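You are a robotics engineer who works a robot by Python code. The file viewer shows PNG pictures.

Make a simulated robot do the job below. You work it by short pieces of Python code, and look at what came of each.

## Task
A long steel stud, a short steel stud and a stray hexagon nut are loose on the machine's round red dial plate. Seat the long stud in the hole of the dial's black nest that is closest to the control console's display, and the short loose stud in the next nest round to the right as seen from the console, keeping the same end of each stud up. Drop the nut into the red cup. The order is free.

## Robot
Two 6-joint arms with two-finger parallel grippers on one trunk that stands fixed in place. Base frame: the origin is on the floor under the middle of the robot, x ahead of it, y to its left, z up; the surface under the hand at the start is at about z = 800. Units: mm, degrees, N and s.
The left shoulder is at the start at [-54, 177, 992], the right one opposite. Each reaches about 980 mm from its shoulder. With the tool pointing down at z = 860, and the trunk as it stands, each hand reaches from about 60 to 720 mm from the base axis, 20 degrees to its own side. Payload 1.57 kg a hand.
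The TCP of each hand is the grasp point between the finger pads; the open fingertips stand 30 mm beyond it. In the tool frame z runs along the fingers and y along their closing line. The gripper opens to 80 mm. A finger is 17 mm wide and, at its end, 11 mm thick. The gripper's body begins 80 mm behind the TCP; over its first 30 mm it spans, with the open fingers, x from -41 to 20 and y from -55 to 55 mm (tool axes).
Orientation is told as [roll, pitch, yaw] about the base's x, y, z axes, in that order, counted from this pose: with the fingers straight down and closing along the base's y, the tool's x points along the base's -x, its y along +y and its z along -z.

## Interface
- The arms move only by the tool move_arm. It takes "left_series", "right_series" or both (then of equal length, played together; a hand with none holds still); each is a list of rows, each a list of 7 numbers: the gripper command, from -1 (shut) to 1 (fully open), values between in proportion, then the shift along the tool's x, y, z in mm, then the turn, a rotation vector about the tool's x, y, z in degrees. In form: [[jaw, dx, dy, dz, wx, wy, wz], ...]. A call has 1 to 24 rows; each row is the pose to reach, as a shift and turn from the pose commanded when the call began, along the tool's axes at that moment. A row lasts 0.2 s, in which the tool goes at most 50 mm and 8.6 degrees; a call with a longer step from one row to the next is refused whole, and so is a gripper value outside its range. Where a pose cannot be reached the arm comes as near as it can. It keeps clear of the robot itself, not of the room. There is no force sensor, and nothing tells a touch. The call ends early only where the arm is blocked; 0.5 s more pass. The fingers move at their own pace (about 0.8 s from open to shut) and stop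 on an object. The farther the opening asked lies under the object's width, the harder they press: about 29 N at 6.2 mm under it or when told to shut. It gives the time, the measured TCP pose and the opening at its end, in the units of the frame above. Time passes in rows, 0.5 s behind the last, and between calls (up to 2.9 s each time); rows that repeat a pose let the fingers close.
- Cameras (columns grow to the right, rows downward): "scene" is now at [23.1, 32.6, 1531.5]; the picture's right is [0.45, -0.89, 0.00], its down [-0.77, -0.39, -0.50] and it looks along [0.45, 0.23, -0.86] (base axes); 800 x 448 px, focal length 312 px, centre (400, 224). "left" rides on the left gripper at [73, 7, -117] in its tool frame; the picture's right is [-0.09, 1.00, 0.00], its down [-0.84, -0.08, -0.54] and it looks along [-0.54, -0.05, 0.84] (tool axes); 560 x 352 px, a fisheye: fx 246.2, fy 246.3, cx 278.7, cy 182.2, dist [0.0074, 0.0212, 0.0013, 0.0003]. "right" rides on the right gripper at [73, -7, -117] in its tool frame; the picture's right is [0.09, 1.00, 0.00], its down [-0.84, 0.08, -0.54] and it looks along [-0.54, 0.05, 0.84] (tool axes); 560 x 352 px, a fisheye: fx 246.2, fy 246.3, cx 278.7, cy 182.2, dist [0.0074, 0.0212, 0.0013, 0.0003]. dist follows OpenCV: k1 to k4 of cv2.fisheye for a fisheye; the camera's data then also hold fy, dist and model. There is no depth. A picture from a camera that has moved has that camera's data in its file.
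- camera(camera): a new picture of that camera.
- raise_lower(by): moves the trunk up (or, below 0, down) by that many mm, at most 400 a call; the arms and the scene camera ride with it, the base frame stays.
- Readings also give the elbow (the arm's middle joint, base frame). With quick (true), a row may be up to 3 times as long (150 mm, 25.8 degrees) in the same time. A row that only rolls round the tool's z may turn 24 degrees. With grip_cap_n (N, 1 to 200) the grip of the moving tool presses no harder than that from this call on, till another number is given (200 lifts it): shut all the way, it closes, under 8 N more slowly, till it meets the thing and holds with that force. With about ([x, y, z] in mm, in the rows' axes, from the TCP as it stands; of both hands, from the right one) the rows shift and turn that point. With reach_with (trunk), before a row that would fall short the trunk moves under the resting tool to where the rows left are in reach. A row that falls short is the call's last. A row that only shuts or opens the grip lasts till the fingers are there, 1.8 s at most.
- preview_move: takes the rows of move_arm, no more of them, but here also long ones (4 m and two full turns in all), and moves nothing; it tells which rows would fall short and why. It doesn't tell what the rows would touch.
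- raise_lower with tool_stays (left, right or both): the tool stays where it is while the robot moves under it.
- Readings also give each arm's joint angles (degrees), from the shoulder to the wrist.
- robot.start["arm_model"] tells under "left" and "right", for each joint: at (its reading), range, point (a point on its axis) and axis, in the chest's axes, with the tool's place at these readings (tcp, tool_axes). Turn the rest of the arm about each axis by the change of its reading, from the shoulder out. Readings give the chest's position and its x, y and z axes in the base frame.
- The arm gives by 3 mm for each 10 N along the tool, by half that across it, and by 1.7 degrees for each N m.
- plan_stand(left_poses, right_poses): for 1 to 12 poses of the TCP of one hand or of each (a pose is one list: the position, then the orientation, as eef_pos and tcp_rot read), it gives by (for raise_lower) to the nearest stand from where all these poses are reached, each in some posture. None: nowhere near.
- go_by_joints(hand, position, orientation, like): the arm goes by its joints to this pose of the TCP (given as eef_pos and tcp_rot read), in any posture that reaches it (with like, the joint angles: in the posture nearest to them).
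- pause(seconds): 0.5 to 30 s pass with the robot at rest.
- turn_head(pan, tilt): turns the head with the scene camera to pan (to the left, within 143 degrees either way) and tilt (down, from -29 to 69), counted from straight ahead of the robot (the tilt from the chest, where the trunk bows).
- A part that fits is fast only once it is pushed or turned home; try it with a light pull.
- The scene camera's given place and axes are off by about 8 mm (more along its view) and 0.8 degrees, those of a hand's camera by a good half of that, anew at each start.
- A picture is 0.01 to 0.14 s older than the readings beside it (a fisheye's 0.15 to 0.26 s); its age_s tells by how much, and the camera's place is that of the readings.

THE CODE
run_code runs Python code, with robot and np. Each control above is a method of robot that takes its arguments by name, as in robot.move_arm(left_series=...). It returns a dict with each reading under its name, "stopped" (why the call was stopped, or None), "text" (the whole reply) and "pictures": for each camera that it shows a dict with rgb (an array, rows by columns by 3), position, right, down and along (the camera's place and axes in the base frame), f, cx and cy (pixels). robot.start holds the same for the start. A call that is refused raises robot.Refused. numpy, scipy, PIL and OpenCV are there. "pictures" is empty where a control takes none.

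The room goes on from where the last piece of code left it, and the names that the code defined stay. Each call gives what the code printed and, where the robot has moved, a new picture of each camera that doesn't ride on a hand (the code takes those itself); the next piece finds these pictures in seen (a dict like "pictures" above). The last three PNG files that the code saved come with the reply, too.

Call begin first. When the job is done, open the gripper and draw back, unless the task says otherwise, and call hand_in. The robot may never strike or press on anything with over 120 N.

Request:
begin()

```text
The code runs in /workdir/runs/start0.
clock: 0.0
left_eef_pos: [371.4, 395.3, 1273.6]
left_tcp_rot: [0.1, 0.0, 0.0]
left_gripper_width: 79.9
left_joint angles: [32.0, 14.7, 0.0, 45.1, 4.3, 83.0, -32.2]
left_elbow: [63.3, 225.4, 1308.7]
right_eef_pos: [412.4, -40.2, 1240.6]
right_tcp_rot: [0.0, 0.0, 0.0]
right_gripper_width: 80.1
right_joint angles: [-19.2, 11.2, 0.0, 52.5, -2.7, 82.3, 19.3]
right_elbow: [54.9, -155.3, 1316.6]
trunk travel left (down, up): [-275.0, 53.0]
chest position: [-84.0, 0.6, 997.8]
chest axes: [[0.9899, 0.0, -0.1418], [0.0, 1.0, 0.0], [0.1418, 0.0, 0.9899]]
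head pan, tilt: [26.9, 59.8]
at 0 s; pictures: scene
```

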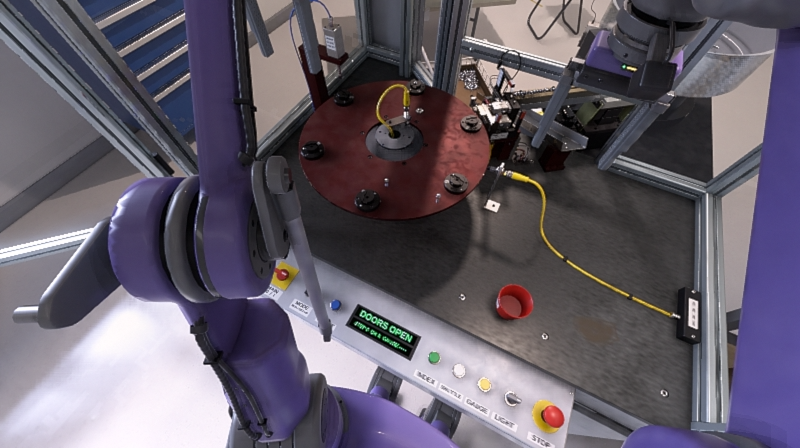

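```python
import json
from PIL import Image
s=robot.start
for k,v in s.items():
    if k!='pictures': print(k, v)
def save(p,name,scale=1,crop=None):
    im=Image.fromarray(p['rgb'])
    if crop: im=im.crop(crop)
    if scale!=1: im=im.resize((int(im.width*scale),int(im.height*scale)),Image.BICUBIC)
    im.save(name)
def info(p): return {k:v for k,v in p.items() if k!='rgb'}
p=s['pictures']['scene']; print(info(p))
save(p,'a.png',4,(280,60,540,240))
L=robot.camera(camera='left');R=robot.camera(camera='right')
print(L['text'])
print(info(L['pictures']['left']));print(info(R['pictures']['right']))
save(L['pictures']['left'],'l.png',2);save(R['pictures']['right'],'r.png',2)
```

```text
stopped None
text clock: 0.0
left_eef_pos: [371.4, 395.3, 1273.6]
left_tcp_rot: [0.1, 0.0, 0.0]
left_gripper_width: 79.9
left_joint angles: [32.0, 14.7, 0.0, 45.1, 4.3, 83.0, -32.2]
left_elbow: [63.3, 225.4, 1308.7]
right_eef_pos: [412.4, -40.2, 1240.6]
right_tcp_rot: [0.0, 0.0, 0.0]
right_gripper_width: 80.1
right_joint angles: [-19.2, 11.2, 0.0, 52.5, -2.7, 82.3, 19.3]
right_elbow: [54.9, -155.3, 1316.6]
trunk travel left (down, up): [-275.0, 53.0]
chest position: [-84.0, 0.6, 997.8]
chest axes: [[0.9899, 0.0, -0.1418], [0.0, 1.0, 0.0], [0.1418, 0.0, 0.9899]]
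head pan, tilt: [26.9, 59.8]
clock 0.0
left_eef_pos [371.4, 395.3, 1273.6]
left_tcp_rot [0.1, 0.0, 0.0]
left_gripper_width 79.9
left_joint angles [32.0, 14.7, 0.0, 45.1, 4.3, 83.0, -32.2]
left_elbow [63.3, 225.4, 1308.7]
right_eef_pos [412.4, -40.2, 1240.6]
right_tcp_rot [0.0, 0.0, 0.0]
right_gripper_width 80.1
right_joint angles [-19.2, 11.2, 0.0, 52.5, -2.7, 82.3, 19.3]
right_elbow [54.9, -155.3, 1316.6]
trunk travel left (down, up) [-275.0, 53.0]
chest position [-84.0, 0.6, 997.8]
chest axes [[0.9899, 0.0, -0.1418], [0.0, 1.0, 0.0], [0.1418, 0.0, 0.9899]]
head pan, tilt [26.9, 59.8]
arm_model {'left': {'at': [32.01, 14.69, 0.0, 45.06, 4.27, 83.02, -32.23], 'range': [[-129.0, 129.0], [-52.0, 84.0], [0.0, 0.0], [28.0, 167.0], [-164.0, 164.0], [-115.0, 115.0], [-172.0, 172.0]], 'point': [[30.0, 176.6, -161.9], [30.0, 176.6, 0.0], [52.1, 190.4, 99.6], [103.8, 222.7, 332.0], [294.0, 341.6, 555.7], [378.8, 394.6, 555.7], [388.0, 394.7, 491.4]], 'axis': [[0.0, 0.0, 1.0], [0.0, 0.0, 0.0], [0.0, 0.0, 0.0], [0.0, 0.0, 0.0], [-0.848, -0.5301, 0.0], [-0.5286, 0.8456, -0.0744], [-0.1422, -0.0018, 0.9898]], 'slides': [False, False, False, False, False, False, False], 'tcp': [410.1, 395.0, 338.0], 'tool_axes': [[-0.9898, -0.0006, -0.1422], [-0.0009, 1.0, 0.0017], [0.1422, 0.0018, -0.9898]]}, 'right': {'at': [-19.16, 11.21, 0.0, 52.47, -2.69, 82.28, 19.34], 'range': [[-129.0, 129.0], [-52.0, 84.0], [0.0, 0.0], [28.0, 167.0], [-164.0, 164.0], [-115.0, 115.0], [-172.0, 172.0]], 'point': [[30.0, -176.6, -161.9], [30.0, -176.6, 0.0], [48.9, -170.0, 101.0], [93.0, -154.7, 336.7], [330.4, -72.2, 529.6], [424.8, -39.4, 529.6], [434.1, -39.4, 465.3]], 'axis': [[0.0, 0.0, -1.0], [0.0, 0.0, 0.0], [0.0, 0.0, 0.0], [0.0, 0.0, 0.0], [0.9446, 0.3282, 0.0], [-0.3278, 0.9436, -0.047], [0.1421, 0.0001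, -0.9899]], 'slides': [False, False, False, False, False, False, False], 'tcp': [456.1, -39.4, 311.9], 'tool_axes': [[-0.9899, -0.0001, -0.1421], [-0.0001, 1.0, 0.0001], [0.1421, 0.0001, -0.9899]]}}
{'position': array([  23.1,   32.6, 1531.5]), 'right': array([ 0.452, -0.892,  0.   ]), 'down': array([-0.7713, -0.3908, -0.5023]), 'along': array([ 0.448 ,  0.227 , -0.8647]), 'f': 311.5, 'cx': 400.0, 'cy': 224.0, 'age_s': 0.027}
taken
{'position': array([ 296.9,  402.4, 1390. ]), 'right': array([0.0921, 0.9957, 0.0013]), 'down': array([ 0.8367, -0.0781,  0.542 ]), 'along': array([ 0.5398, -0.0488, -0.8404]), 'f': 246.2, 'cx': 278.7, 'cy': 182.2, 'fy': 246.3, 'dist': array([0.0074, 0.0212, 0.0013, 0.0003]), 'model': 'fisheye', 'age_s': 0.223}
{'position': array([ 339.1,  -44.8, 1356.9]), 'right': array([-0.0914,  0.9958, -0.0011]), 'down': array([0.8373, 0.0775, 0.5412]), 'along': array([ 0.5391,  0.0485, -0.8409]), 'f': 246.2, 'cx': 278.7, 'cy': 182.2, 'fy': 246.3, 'dist': array([0.0074, 0.0212, 0.0013, 0.0003]), 'model': 'fisheye', 'age_s': 0.216}
at 0 s; pictures: a.png, l.png, r.png
```

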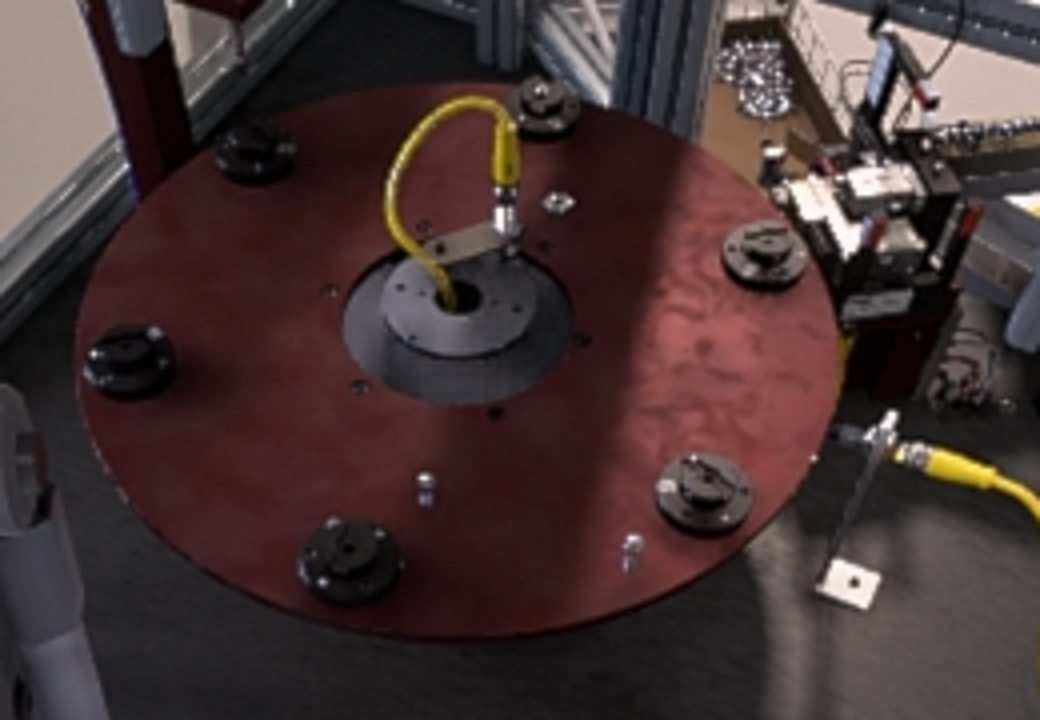

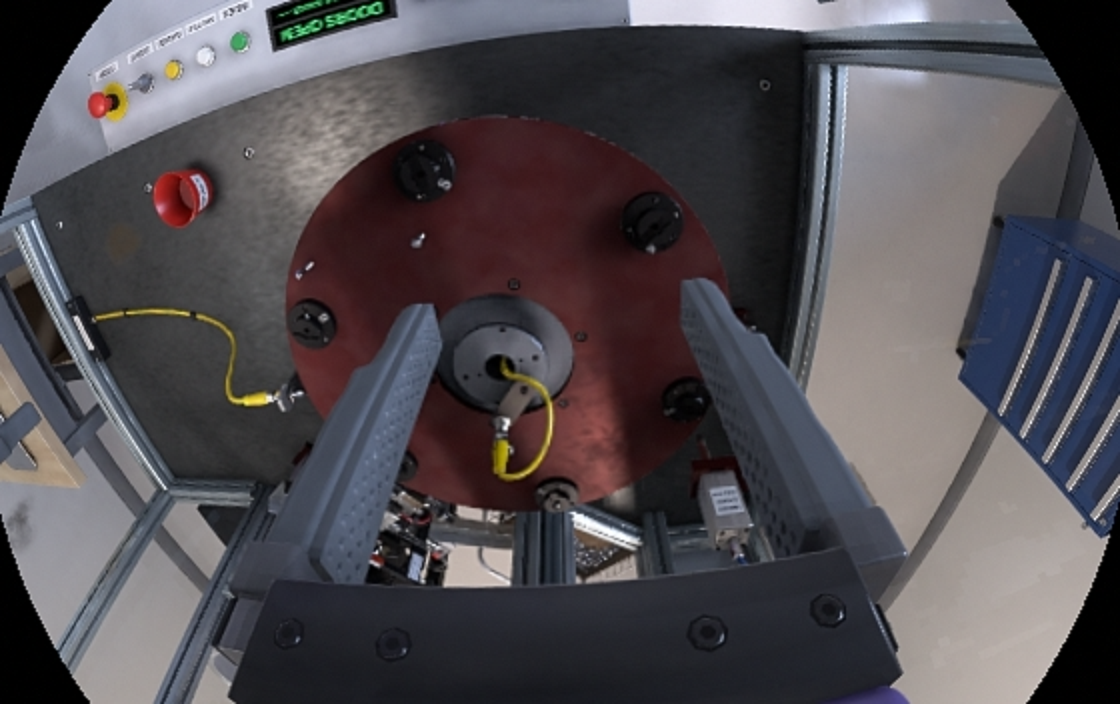

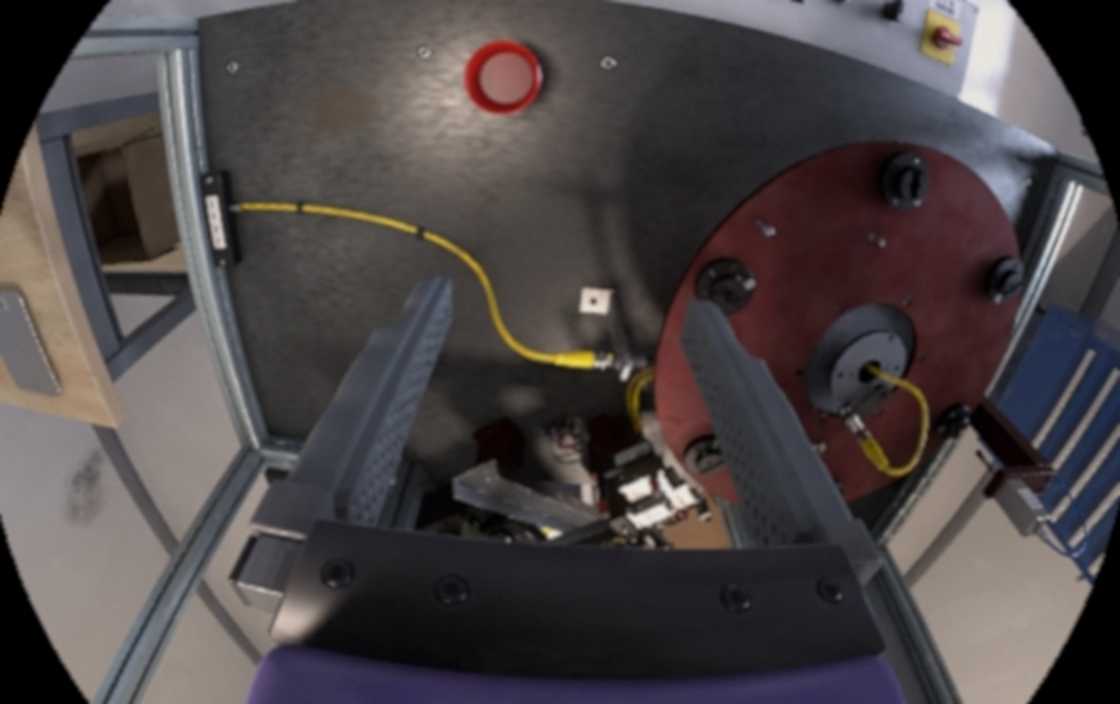

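```python
import cv2
from scipy.spatial.transform import Rotation as Rot
def ray(p,u,v):
    if p.get('model')=='fisheye':
        x=(u-p['cx'])/p['f']; y=(v-p['cy'])/p['fy']; td=np.hypot(x,y); t=td; k=p['dist']
        for _ in range(20):
            t=td/(1+k[0]*t**2+k[1]*t**4+k[2]*t**6+k[3]*t**8)
        d=np.array([x/td*np.sin(t),y/td*np.sin(t),np.cos(t)]) if td>1e-9 else np.array([0,0,1.])
    else:
        d=np.array([(u-p['cx'])/p['f'],(v-p['cy'])/p['f'],1.]); d/=np.linalg.norm(d)
    w=d[0]*p['right']+d[1]*p['down']+d[2]*p['along']
    return np.array(p['position'],float), w/np.linalg.norm(w)
def proj(p,X):
    d=np.array(X,float)-p['position']; c=np.array([d@p['right'],d@p['down'],d@p['along']])
    if p.get('model')=='fisheye':
        r=np.hypot(c[0],c[1]); t=np.arctan2(r,c[2]); k=p['dist']
        td=t*(1+k[0]*t**2+k[1]*t**4+k[2]*t**6+k[3]*t**8)
        return np.array([p['cx']+p['f']*td*c[0]/r,p['cy']+p['fy']*td*c[1]/r])
    return np.array([p['cx']+p['f']*c[0]/c[2],p['cy']+p['f']*c[1]/c[2]])
def tri(obs):
    A=np.zeros((3,3));b=np.zeros(3);rs=[]
    for p,u,v in obs:
        o,d=ray(p,u,v);M=np.eye(3)-np.outer(d,d);A+=M;b+=M@o;rs.append((o,d))
    X=np.linalg.solve(A,b)
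    return X,[round(float(np.linalg.norm(np.cross(X-o,d))),2) for o,d in rs]
def onz(p,u,v,z):
    o,d=ray(p,u,v); return o+d*(z-o[2])/d[2]
np.set_printoptions(precision=2,suppress=True)
S0=s['pictures']['scene'];L0=L['pictures']['left'];R0=R['pictures']['right']
for n,a,b,c in [('nestA',(367,197),(425,172),(908,181)),('nestB',(457,180),(308,323),(728,285)),('stud1',(386.5,180),(416,242),(882,243)),('stud2',(438,196),(300,273),(770,231)),('cup',(515,302),(176,200),(503,76)),('hub',(394.5,134),(500,367),(873,373))]:
    print(n,tri([(S0,*a),(L0,b[0]/2,b[1]/2),(R0,c[0]/2,c[1]/2)]))
print('disp',tri([(S0,383,332),(L0,333/2,15/2)]))
print('nut',onz(S0,420,110.5,1000))
```

```text
nestA (array([358.55, 282.27, 956.76]), [7.52, 4.55, 4.73])
nestB (array([490.74, 120.08, 961.66]), [6.71, 4.1, 3.86])
stud1 (array([419.59, 264.34, 965.39]), [10.97, 5.38, 7.57])
stud2 (array([428.76, 139.71, 971.67]), [12.03, 6.76, 7.42])
cup (array([ 332.55, -106.83,  838.82]), [13.45, 10.82, 8.64])
hub (array([563.33, 319.86, 962.52]), [11.99, 5.12, 7.84])
disp (array([150.49, 133.89, 740.18]), [10.21, 10.21])
nut [ 614.15  275.96 1000.  ]
at 0 s; pictures: none, as the robot has not moved
```

```python
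r=robot.turn_head(pan=20,tilt=10); p=robot.camera(camera='scene')['pictures']['scene']; save(p,'a.png',1.5); S1=p
r=robot.turn_head(pan=0,tilt=45); p=robot.camera(camera='scene')['pictures']['scene']; save(p,'b.png',1.5); S2=p
r=robot.turn_head(pan=20,tilt=55); print(r['text'])
```

```text
clock: 4.2
left_eef_pos: [371.5, 395.3, 1273.6]
left_tcp_rot: [0.1, 0.0, 0.0]
left_gripper_width: 79.9
left_joint angles: [32.0, 14.7, 0.0, 45.1, 4.3, 83.0, -32.2]
left_elbow: [63.3, 225.4, 1308.7]
right_eef_pos: [412.4, -40.2, 1240.6]
right_tcp_rot: [0.0, 0.0, 0.0]
right_gripper_width: 80.1
right_joint angles: [-19.2, 11.2, 0.0, 52.5, -2.7, 82.3, 19.3]
right_elbow: [54.9, -155.3, 1316.6]
trunk travel left (down, up): [-275.0, 53.0]
chest position: [-84.0, 0.6, 997.8]
chest axes: [[0.9899, 0.0, -0.1419], [0.0, 1.0, 0.0], [0.1419, 0.0, 0.9899]]
head pan, tilt: [19.9, 54.9]
at 4 s; pictures: scene, a.png, b.png
```

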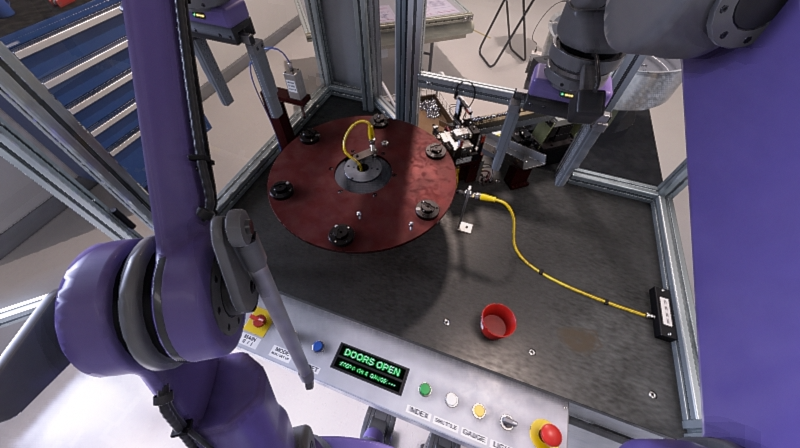

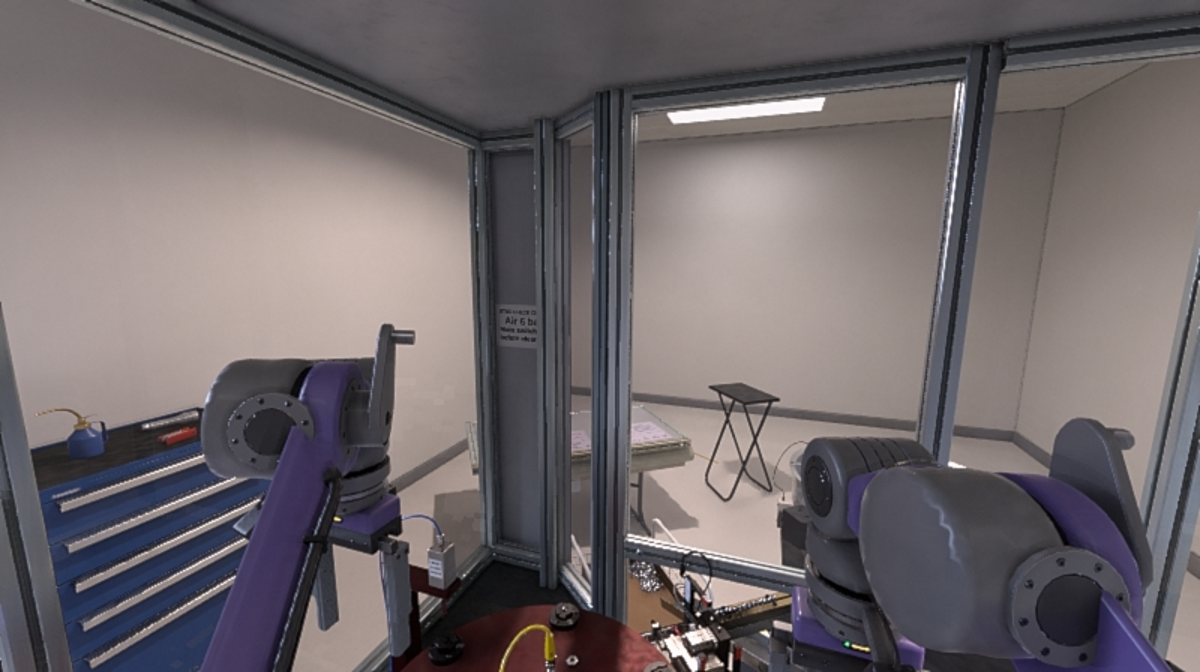

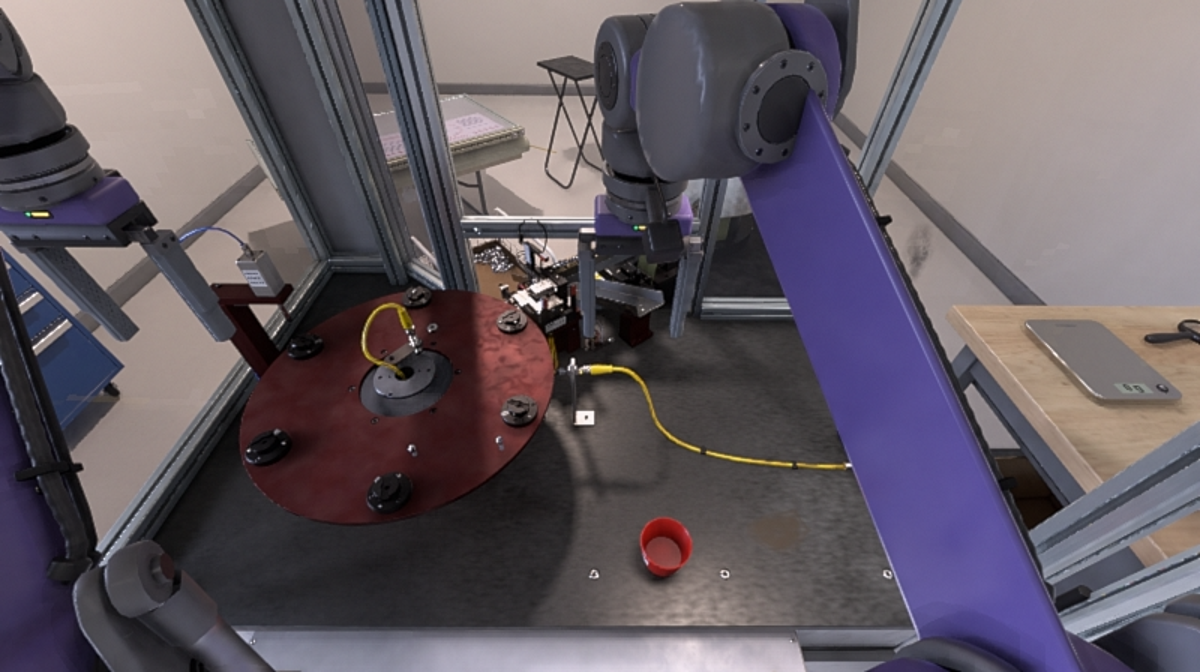

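```python
RB=np.diag([-1.,1,-1])
def Rm(rpy): return Rot.from_euler('xyz',rpy,degrees=True).as_matrix()@RB
def rpy_of(R): return Rot.from_matrix(R@RB).as_euler('xyz',degrees=True)
cmd={'left':[np.array(s['left_eef_pos'],float),Rm(s['left_tcp_rot']),1.0],'right':[np.array(s['right_eef_pos'],float),Rm(s['right_tcp_rot']),1.0]}
last=r
def jaw_of(w): return w/40.-1
def rows_to(h,pos,rpy,jaw,step,astep):
    P,R,j=cmd[h]
    pos=P if pos is None else np.array(pos,float)
    R1=R if rpy is None else Rm(rpy)
    d=R.T@(pos-P); w=Rot.from_matrix(R.T@R1).as_rotvec(degrees=True)
    n=int(max(1,np.ceil(np.linalg.norm(d)/step),np.ceil(np.linalg.norm(w)/astep)))
    return pos,R1,d,w,n
def mv(pos=None,rpy=None,jaw=None,h='left',step=25,astep=6,hold=0,verbose=True,**kw):
    global last
    pos,R1,d,w,n=rows_to(h,pos,rpy,jaw,step,astep)
    j=cmd[h][2] if jaw is None else jaw
    if n+hold>24:
        P,R,_=cmd[h]
        mid=rpy_of(R@Rot.from_rotvec(w/2,degrees=True).as_matrix())
        r=mv((P+pos)/2,mid,jaw,h,step,astep,0,False,**kw)
        if r['stopped']: return r
        return mv(pos,rpy_of(R1),jaw,h,step,astep,hold,verbose,**kw)
    rows=[[float(j)]+[float(x) for x in d*(i+1)/n]+[float(x) for x in w*(i+1)/n] for i in range(n)]
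    rows+= [rows[-1]]*hold
    r=robot.move_arm(**{h+'_series':rows},**kw); last=r
    cmd[h]=[pos,R1,j]
    e=np.array(r[h+'_eef_pos'])-pos
    if r['stopped'] or np.linalg.norm(e)>3: print('!!',r['stopped'],e,r['text'])
    if verbose: print(h,r[h+'_eef_pos'],r[h+'_tcp_rot'],'w',r[h+'_gripper_width'],'err',e,'J',r[h+'_joint angles'])
    return r
def pv(pos,rpy,h='left'):
    pos,R1,d,w,n=rows_to(h,pos,rpy,None,1e9,1e9)
    r=robot.preview_move(**{h+'_series':[[cmd[h][2]]+[float(x) for x in d]+[float(x) for x in w]]})
    return r['text']
V={}
def snap(name,h='left',scale=2,show=True):
    r=robot.camera(camera=h); p=r['pictures'][h]
    p['tcp']=np.array(last[h+'_eef_pos'],float); p['rpy']=np.array(last[h+'_tcp_rot'],float); p['w']=last[h+'_gripper_width']
    V[name]=p
    if show: save(p,name+'.png',scale)
    return p
print(pv([400,300,1130],[0,0,0]))
mv([400,300,1130],[0,0,0],hold=1); snap('v1')
mv([420,200,1130],[0,0,0],hold=1); snap('v2')
for k in ['v1','v2']:
    p=V[k];R=Rm(p['rpy']);print(R.T@(p['position']-p['tcp']),R.T@p['right'],R.T@p['down'],R.T@p['along'])
```

```text
every row is in reach
left [398.6, 300.4, 1129.2] [0.2, 0.0, 0.0] w 79.9 err [-1.4  0.4 -0.8] J [17.2, 1.2, 0.0, 76.6, 2.2, 82.1, -17.3]
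left [420.5, 198.6, 1130.7] [0.3, 0.0, 0.1] w 79.9 err [ 0.5 -1.4  0.7] J [2.9, 2.0, 0.0, 75.7, 0.2, 81.8, -2.8]
[  74.3     6.41 -116.28] [-0.09  1.    0.  ] [-0.84 -0.08 -0.54] [-0.54 -0.05  0.84]
[  73.99    6.64 -117.17] [-0.09  1.    0.  ] [-0.84 -0.08 -0.54] [-0.54 -0.05  0.84]
at 7 s; pictures: scene, v1.png, v2.png
```

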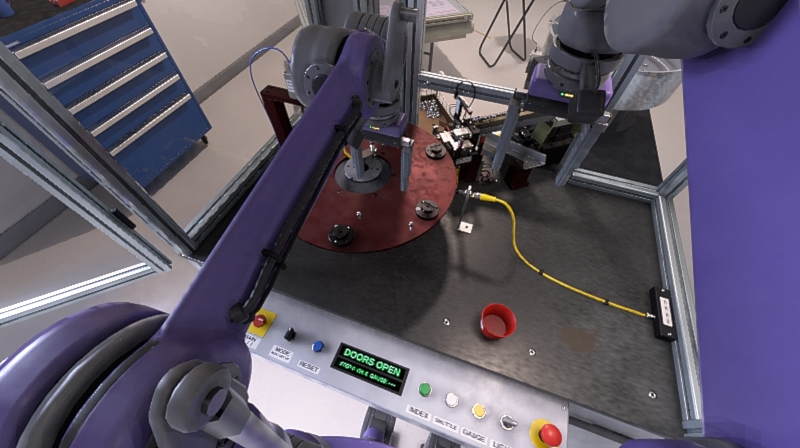

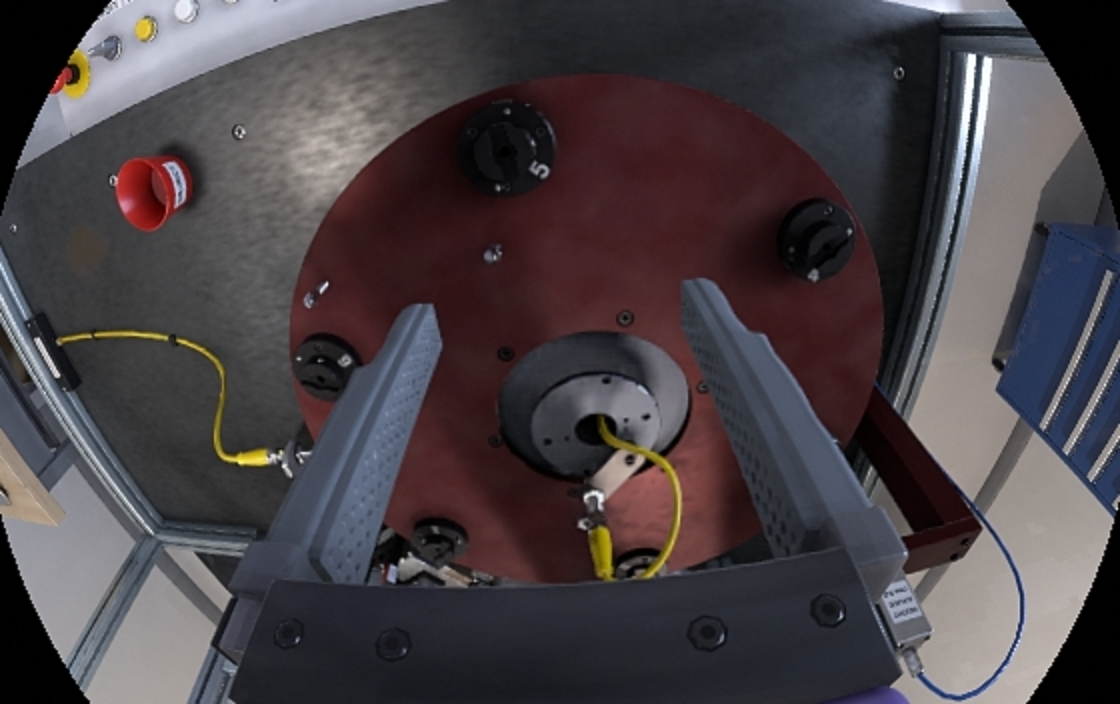

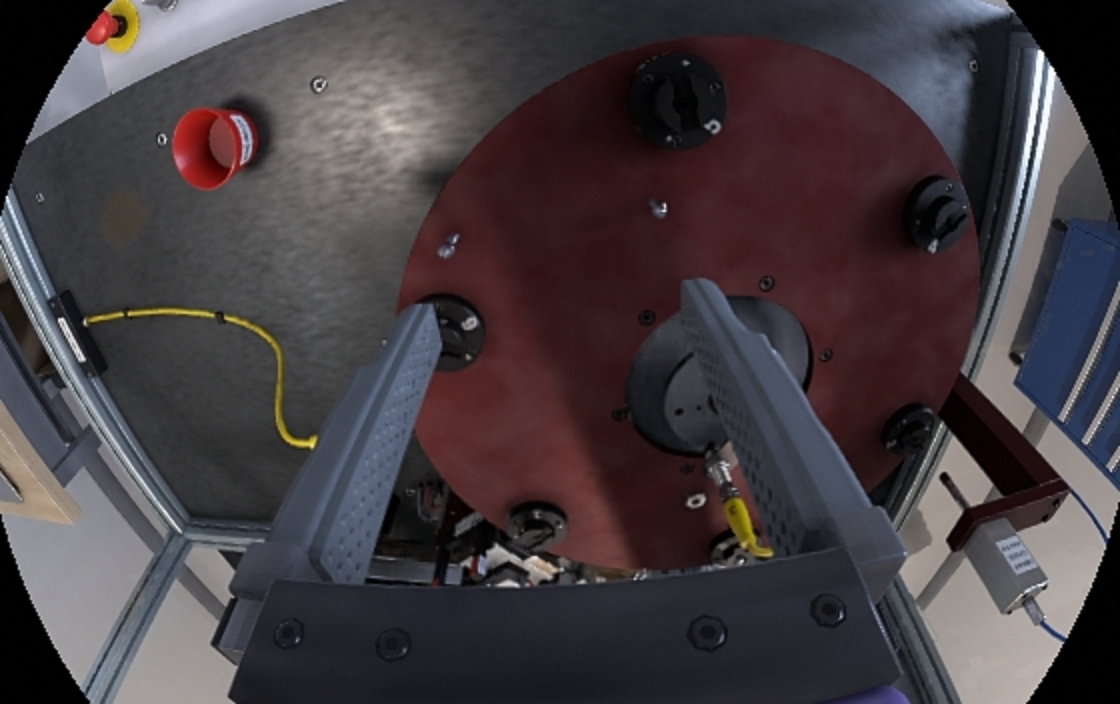

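```python
mv([400,140,1045],[0,0,0],hold=1); snap('v3')
mv([380,265,1045],[0,0,0],hold=1); snap('v4')
mv([300,230,1045],[0,0,0],hold=1); snap('v5')
```

```text
!! None [-1.8 -3.  -0.6] clock: 8.8
left_eef_pos: [398.2, 137.0, 1044.4]
left_tcp_rot: [0.2, -0.1, 0.0]
left_gripper_width: 79.9
left_joint angles: [-5.5, -1.0, 0.0, 91.7, -1.0, 81.8, 5.7]
left_elbow: [-13.7, 175.6, 1332.4]
right_eef_pos: [412.5, -40.3, 1240.6]
right_tcp_rot: [0.0, 0.0, 0.0]
right_gripper_width: 80.1
right_joint angles: [-19.2, 11.2, 0.0, 52.5, -2.7, 82.3, 19.3]
right_elbow: [54.9, -155.3, 1316.6]
left joints allow a turn about the tool's z of: [170.0, -160.0]
trunk travel left (down, up): [-275.0, 53.0]
chest position: [-84.0, 0.5, 997.8]
chest axes: [[0.9899, 0.0, -0.1419], [0.0, 1.0, 0.0001], [0.1419, -0.0001, 0.9899]]
head pan, tilt: [19.9, 54.9]
left [398.2, 137.0, 1044.4] [0.2, -0.1, 0.0] w 79.9 err [-1.8 -3.  -0.6] J [-5.5, -1.0, 0.0, 91.7, -1.0, 81.8, 5.7]
left [380.4, 264.4, 1046.1] [0.0, 0.0, 0.0] w 79.9 err [ 0.4 -0.6  1.1] J [12.6, -2.6, 0.0, 91.9, 1.8, 82.0, -12.7]
left [300.0, 228.7, 1044.8] [0.0, 0.0, 0.0] w 79.9 err [ 0.  -1.3 -0.2] J [9.6, -17.2, 0.0, 91.5, 1.3, 81.9, -9.7]
at 12 s; pictures: scene, v3.png, v4.png, v5.png
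```

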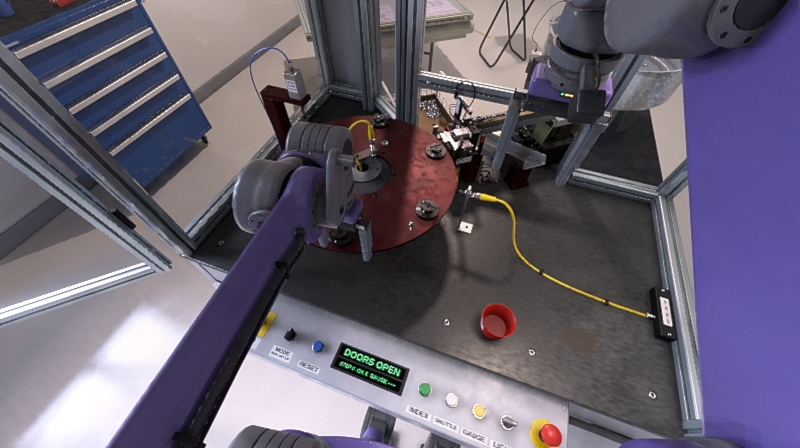

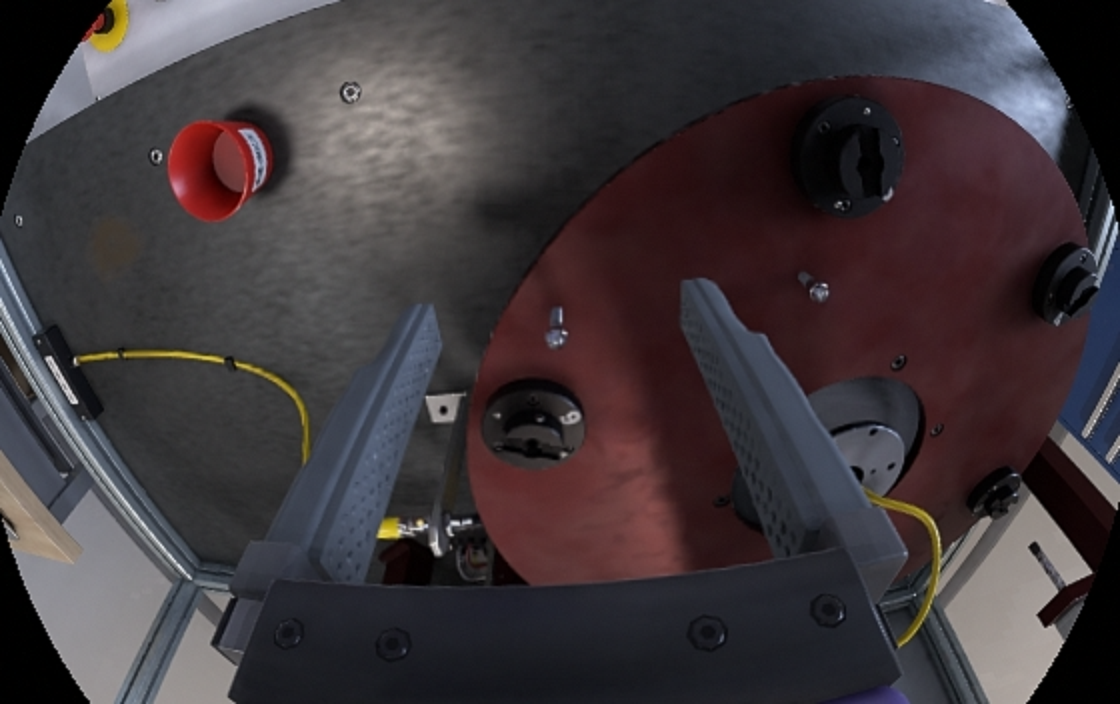

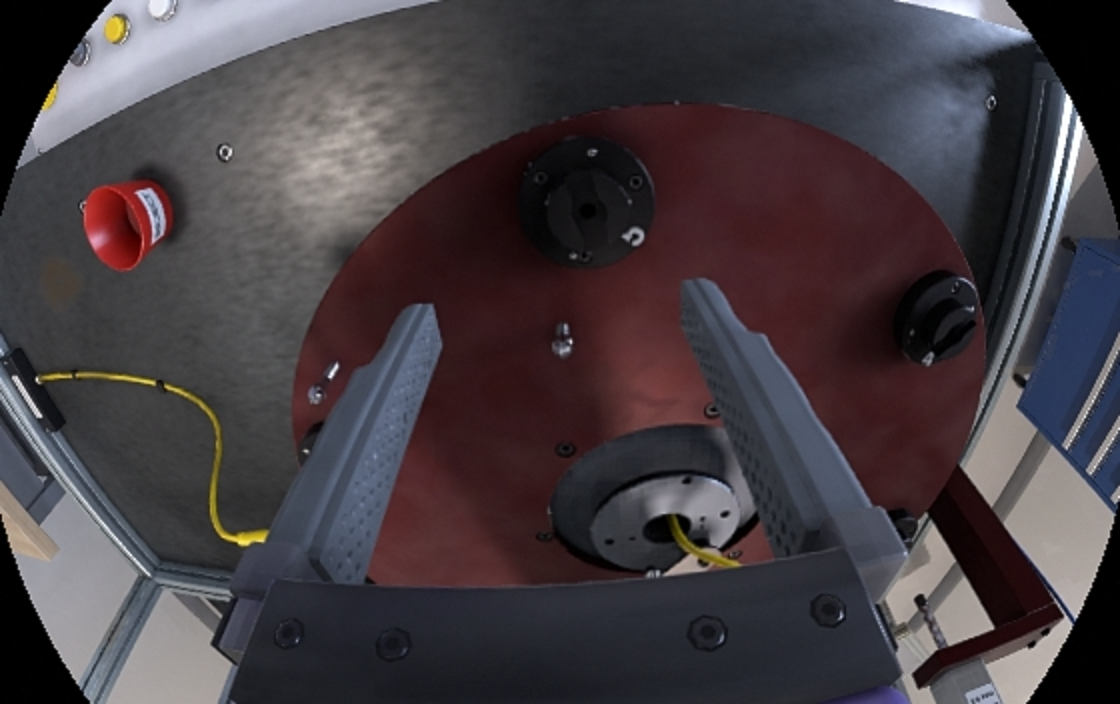

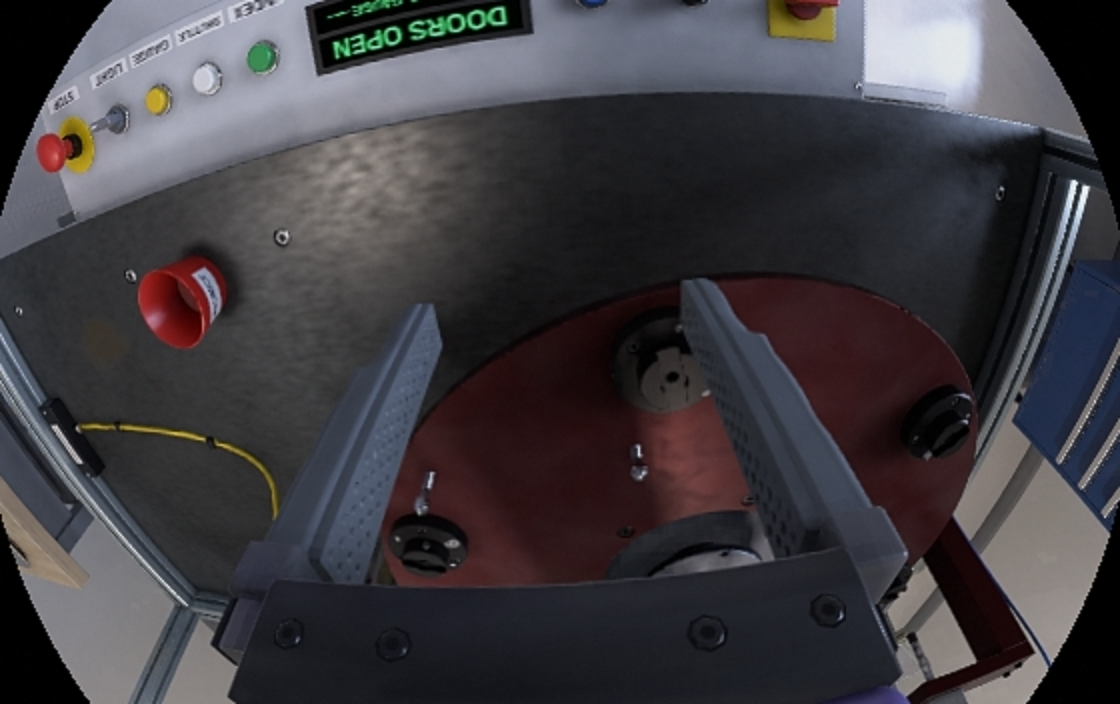

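```python
from PIL import ImageDraw
def projN(p,X):
    d=np.asarray(X,float)-p['position']; c=np.stack([d@p['right'],d@p['down'],d@p['along']],-1)
    if p.get('model')=='fisheye':
        r=np.hypot(c[...,0],c[...,1])+1e-12; t=np.arctan2(r,c[...,2]); k=p['dist']
        td=t*(1+k[0]*t**2+k[1]*t**4+k[2]*t**6+k[3]*t**8)
        return np.stack([p['cx']+p['f']*td*c[...,0]/r,p['cy']+p['fy']*td*c[...,1]/r],-1)
    return np.stack([p['cx']+p['f']*c[...,0]/c[...,2],p['cy']+p['f']*c[...,1]/c[...,2]],-1)
def warp(p,X,e1,e2,size,px,gamma=1.0,gain=1.0):
    g=(np.arange(px)-(px-1)/2)*size/px
    G=np.array(X,float)+g[None,:,None]*e1+g[:,None,None]*e2
    uv=projN(p,G).astype(np.float32)
    im=cv2.remap(p['rgb'],uv[...,0],uv[...,1],cv2.INTER_CUBIC)
    im=(np.clip(gain*(im/255.)**gamma,0,1)*255).astype(np.uint8)
    return im
def look(p,X,size=60,px=400,**k):
    a=np.array(X,float)-p['position'];a/=np.linalg.norm(a)
    e1=np.cross(a,[0,0,1.]);e1/=np.linalg.norm(e1);e2=np.cross(a,e1)
    return warp(p,X,e1,e2,size,px,**k)
def top(p,X,size=60,px=400,**k):  # x up, y left
    return warp(p,X,np.array([0,-1.,0]),np.array([-1.,0,0]),size,px,**k)
def sheet(ims,name,cols=3,labels=None):
    h,w=ims[0].shape[:2];rows=-(-len(ims)//cols)
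    o=Image.new('RGB',(w*cols,h*rows));d=ImageDraw.Draw(o)
    for i,im in enumerate(ims):
        o.paste(Image.fromarray(im),(w*(i%cols),h*(i//cols)))
        if labels: d.text((w*(i%cols)+4,h*(i//cols)+4),str(labels[i]),fill=(255,255,0))
    o.save(name)
def T(**o): return tri([(V[k],a[0]/2-.25,a[1]/2-.25) for k,a in o.items()])
s1=T(v3=(819,292),v4=(562,348),v5=(639,473),v1=(491,256));print('s1 top',s1)
s2=T(v3=(556,338),v4=(316,394),v5=(422,506),v2=(446,251));print('s2 top',s2)
nA=T(v4=(588,211),v5=(672,377),v1=(505,154));print('nA',nA)
nB=T(v3=(531,445),v5=(426,554),v1=(319,375));print('nB',nB)
print('scr',T(v1=(506,353),v2=(647,317),v4=(565,449),v5=(626,532)))
print('scr',T(v1=(626,317),v2=(767,283),v4=(712,410),v3=(899,362)))
ks=['v3','v4','v5']
sheet([look(V[k],s1[0]-[0,0,12],60,gamma=.7) for k in ks]+[look(V[k],s2[0]-[0,0,12],60,gamma=.7) for k in ks],'a.png')
sheet([look(V[k],nA[0],90,gamma=.5) for k in ks]+[look(V[k],nB[0],90,gamma=.5) for k in ['v3','v1','v5']],'b.png')
```

```text
s1 top (array([420.96, 261.31, 971.07]), [3.99, 2.94, 3.53, 2.57])
s2 top (array([434.59, 134.74, 974.91]), [3.66, 1.25, 4.14, 3.6])
nA (array([359.08, 277.92, 975.5 ]), [2.35, 0.75, 3.05])
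nB (array([495.42, 117.69, 969.46]), [2.54, 4.11, 1.94])
scr (array([502.42, 256.24, 950.84]), [2.52, 4.02, 2.92, 2.97])
scr (array([483.36, 341.98, 946.04]), [2.24, 2.87, 3.74, 2.58])
at 12 s; pictures: a.png, b.png
```

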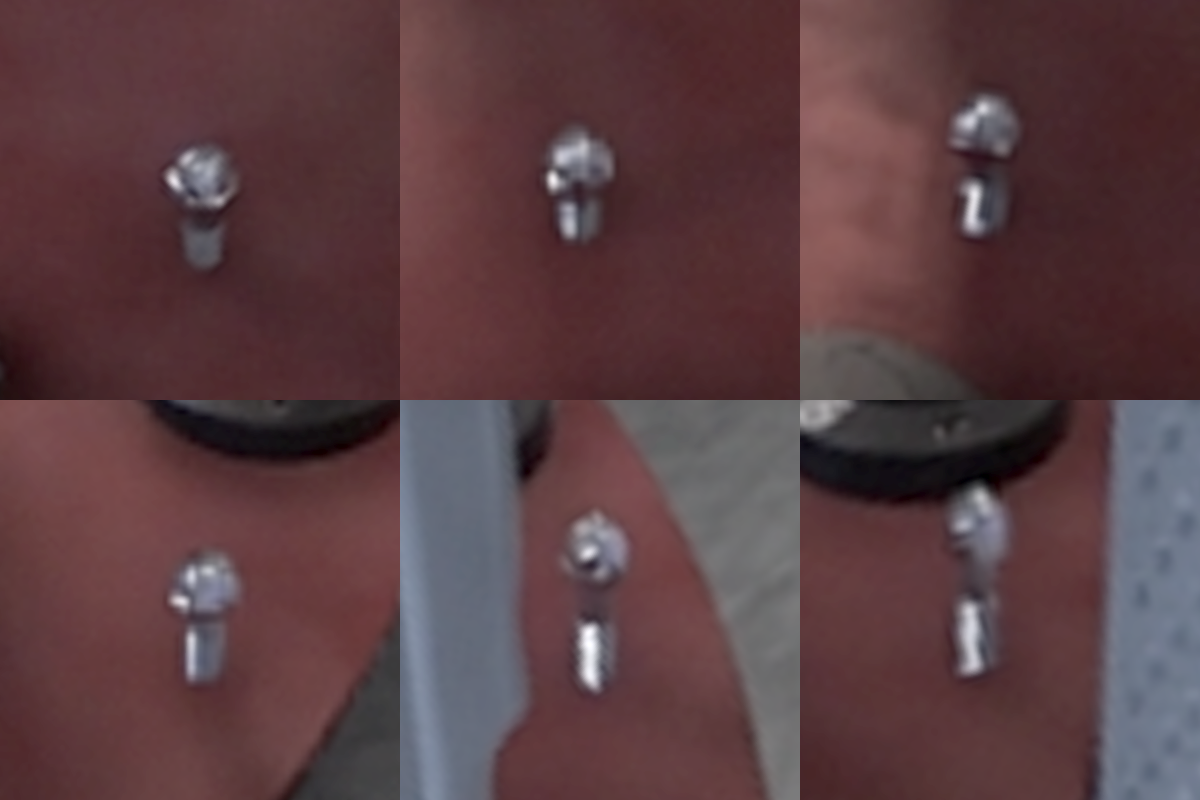

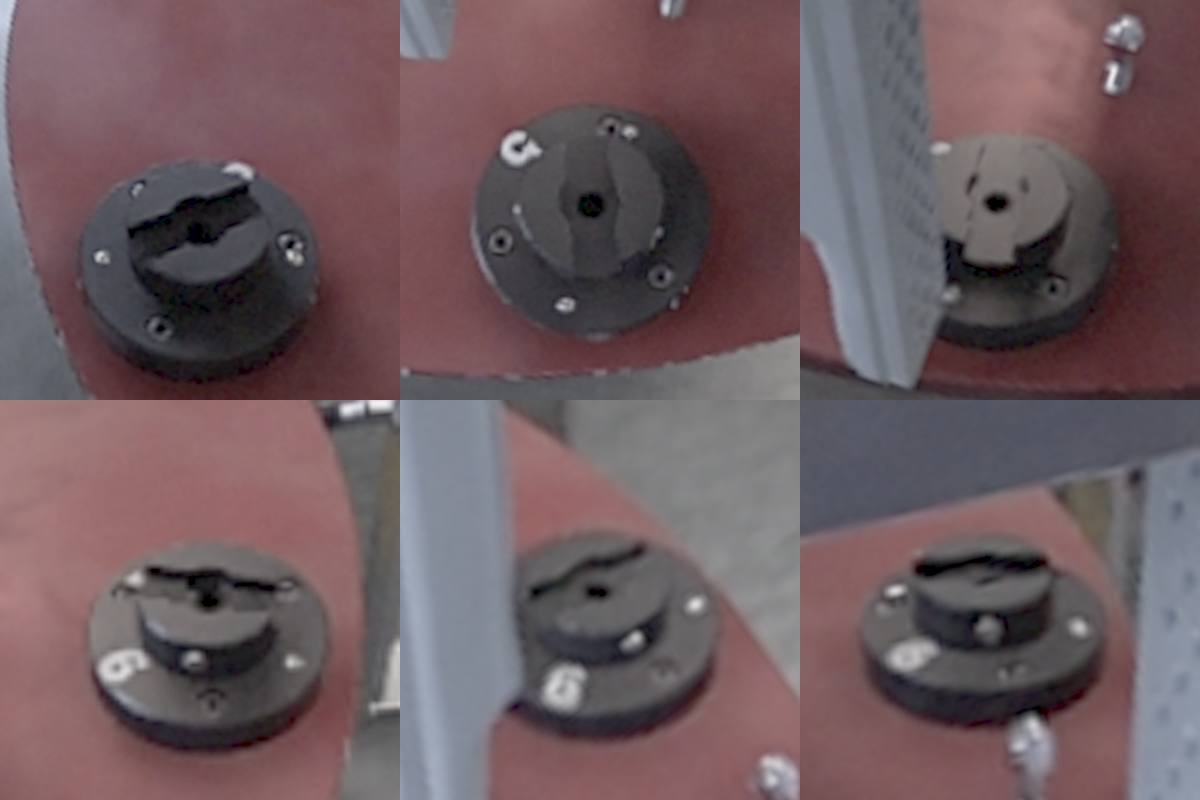

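```python
def settle(t=0.6,h='left'):
    global last
    last=robot.pause(seconds=t); return last
def view(name,pos,rpy,show=False,**k):
    r=mv(pos,rpy,hold=1,verbose=False,**k); a=np.array(r['left_eef_pos']); r=settle()
    p=snap(name,show=show); R=Rm(p['rpy'])
    print(name,a,p['tcp'],p['rpy'],R.T@(p['position']-p['tcp']),np.round(R.T@p['along'],4).tolist(),r['left_joint angles'])
    return p
view('c0',[380,230,1060],[0,0,0])
view('c1',[420,200,1060],[0,0,-45])
view('c2',[450,160,1060],[0,0,-90])
view('c3',[440,170,1060],[0,0,0])
view('c4',[430,200,1060],[0,0,45])
view('c5',[420,230,1060],[0,0,80])
view('c6',[420,200,1060],[0,-25,20])
view('c7',[420,200,1060],[0,-25,-25])
view('c8',[400,200,1060],[20,0,0])
view('c9',[400,200,1060],[-20,0,0])
ks=['c%d'%i for i in range(10)]
sheet([V[k]['rgb'] for k in ks[:6]],'a.png',2,ks[:6]);sheet([V[k]['rgb'] for k in ks[6:]],'b.png',2,ks[6:])
mv([400,200,1060],[0,0,0])
```

```text
!! None [ 0.7 -3.6 -0.3] clock: 13.3
left_eef_pos: [380.7, 226.4, 1059.7]
left_tcp_rot: [0.0, 0.0, 0.0]
left_gripper_width: 79.9
left_joint angles: [7.2, -4.1, 0.0, 89.4, 0.9, 81.9, -7.2]
left_elbow: [-32.4, 172.8, 1335.7]
right_eef_pos: [412.0, -40.2, 1240.7]
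right_tcp_rot: [0.0, 0.0, 0.0]
right_gripper_width: 80.1
right_joint angles: [-19.2, 11.2, 0.0, 52.5, -2.7, 82.3, 19.3]
right_elbow: [54.9, -155.3, 1316.6]
left joints allow a turn about the tool's z of: [160.0, -180.0]
trunk travel left (down, up): [-275.0, 53.0]
chest position: [-84.3, 0.6, 997.7]
chest axes: [[0.9899, 0.0, -0.1415], [0.0, 1.0, 0.0], [0.1415, 0.0, 0.9899]]
head pan, tilt: [19.9, 54.9]
c0 [ 380.7  226.4 1059.7] [ 380.9  226.5 1059.5] [0. 0. 0.] [  74.2    6.7 -117.5] [-0.5394, -0.0489, 0.8407] [7.2, -4.2, 0.0, 89.4, 0.9, 81.9, -7.3]
c1 [ 419.7  200.5 1059.8] [ 419.4  200.7 1059.8] [ -0.1   0.  -44.8] [  73.31    5.64 -116.71] [-0.5401, -0.0469, 0.8403] [3.2, 2.0, 0.0, 88.4, 0.5, 81.9, -47.9]
c2 [ 448.8  159.4 1058.7] [ 448.5  159.8 1058.7] [ -0.1  -0.1 -90.1] [  73.31    7.97 -116.94] [-0.5404, -0.0503, 0.8399] [-2.1, 7.0, 0.0, 87.4, -0.3, 82.0, -88.0]
c3 [ 439.5  170.5 1061.6] [ 439.6  170.4 1061.6] [ 0.1 -0.1  0. ] [  72.2     6.   -116.32] [-0.5383, -0.0518, 0.8412] [-0.9, 5.2, 0.0, 87.6, -0.1, 81.7, 1.0]
c4 [ 427.4  200.3 1058.8] [ 427.3  200.3 1058.8] [ 0.  -0.1 45.1] [  72.55    6.   -116.53] [-0.5414, -0.0509, 0.8392] [3.1, 3.3, 0.0, 88.2, 0.4, 81.7, 42.1]
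c5 [ 419.1  229.6 1059.2] [ 419.1  229.5 1059.3] [-0.2  0.1 79.8] [  73.17    5.86 -118.59] [-0.5412, -0.0476, 0.8395] [7.0, 2.2, 0.0, 88.5, 1.1, 81.8, 72.8]
c6 [ 419.2  200.6 1058.2] [ 419.3  200.7 1058.3] [ -0.2 -25.1  20.1] [  73.2     7.15 -118.13] [-0.5391, -0.0503, 0.8408] [-1.4, -12.3, 0.0, 93.1, -10.4, 58.7, 24.9]
c7 [ 418.   198.8 1059.9] [ 417.9  198.7 1059.9] [ -0.1 -25.  -24.9] [  73.44    7.73 -116.79] [-0.5414, -0.0486, 0.8394] [10.2, -10.8, 0.0, 93.3, 17.6, 62.0, -40.3]
c8 [ 398.6  199.7 1059. ] [ 398.5  199.8 1059. ] [19.9 -0.3  0. ] [  71.52    6.67 -116.56] [-0.537, -0.0495, 0.8422] [-7.2, -0.8, 0.0, 91.6, -20.9, 84.7, 9.7]
c9 [ 398.3  199.5 1060.7] [ 398.4  199.5 1060.7] [-19.9   0.    0. ] [  73.      7.8  -115.66] [-0.5413, -0.049, 0.8393] [13.5, 0.7, 0.0, 91.3, 21.3, 87.1, -15.5]
left [398.6, 199.4, 1060.2] [0.0, -0.2, 0.0] w 79.9 err [-1.4 -0.6  0.2] J [3.3, -1.6, 0.0, 89.1, 0.5, 81.7, -3.4]
at 40 s; pictures: scene, a.png, b.png
```

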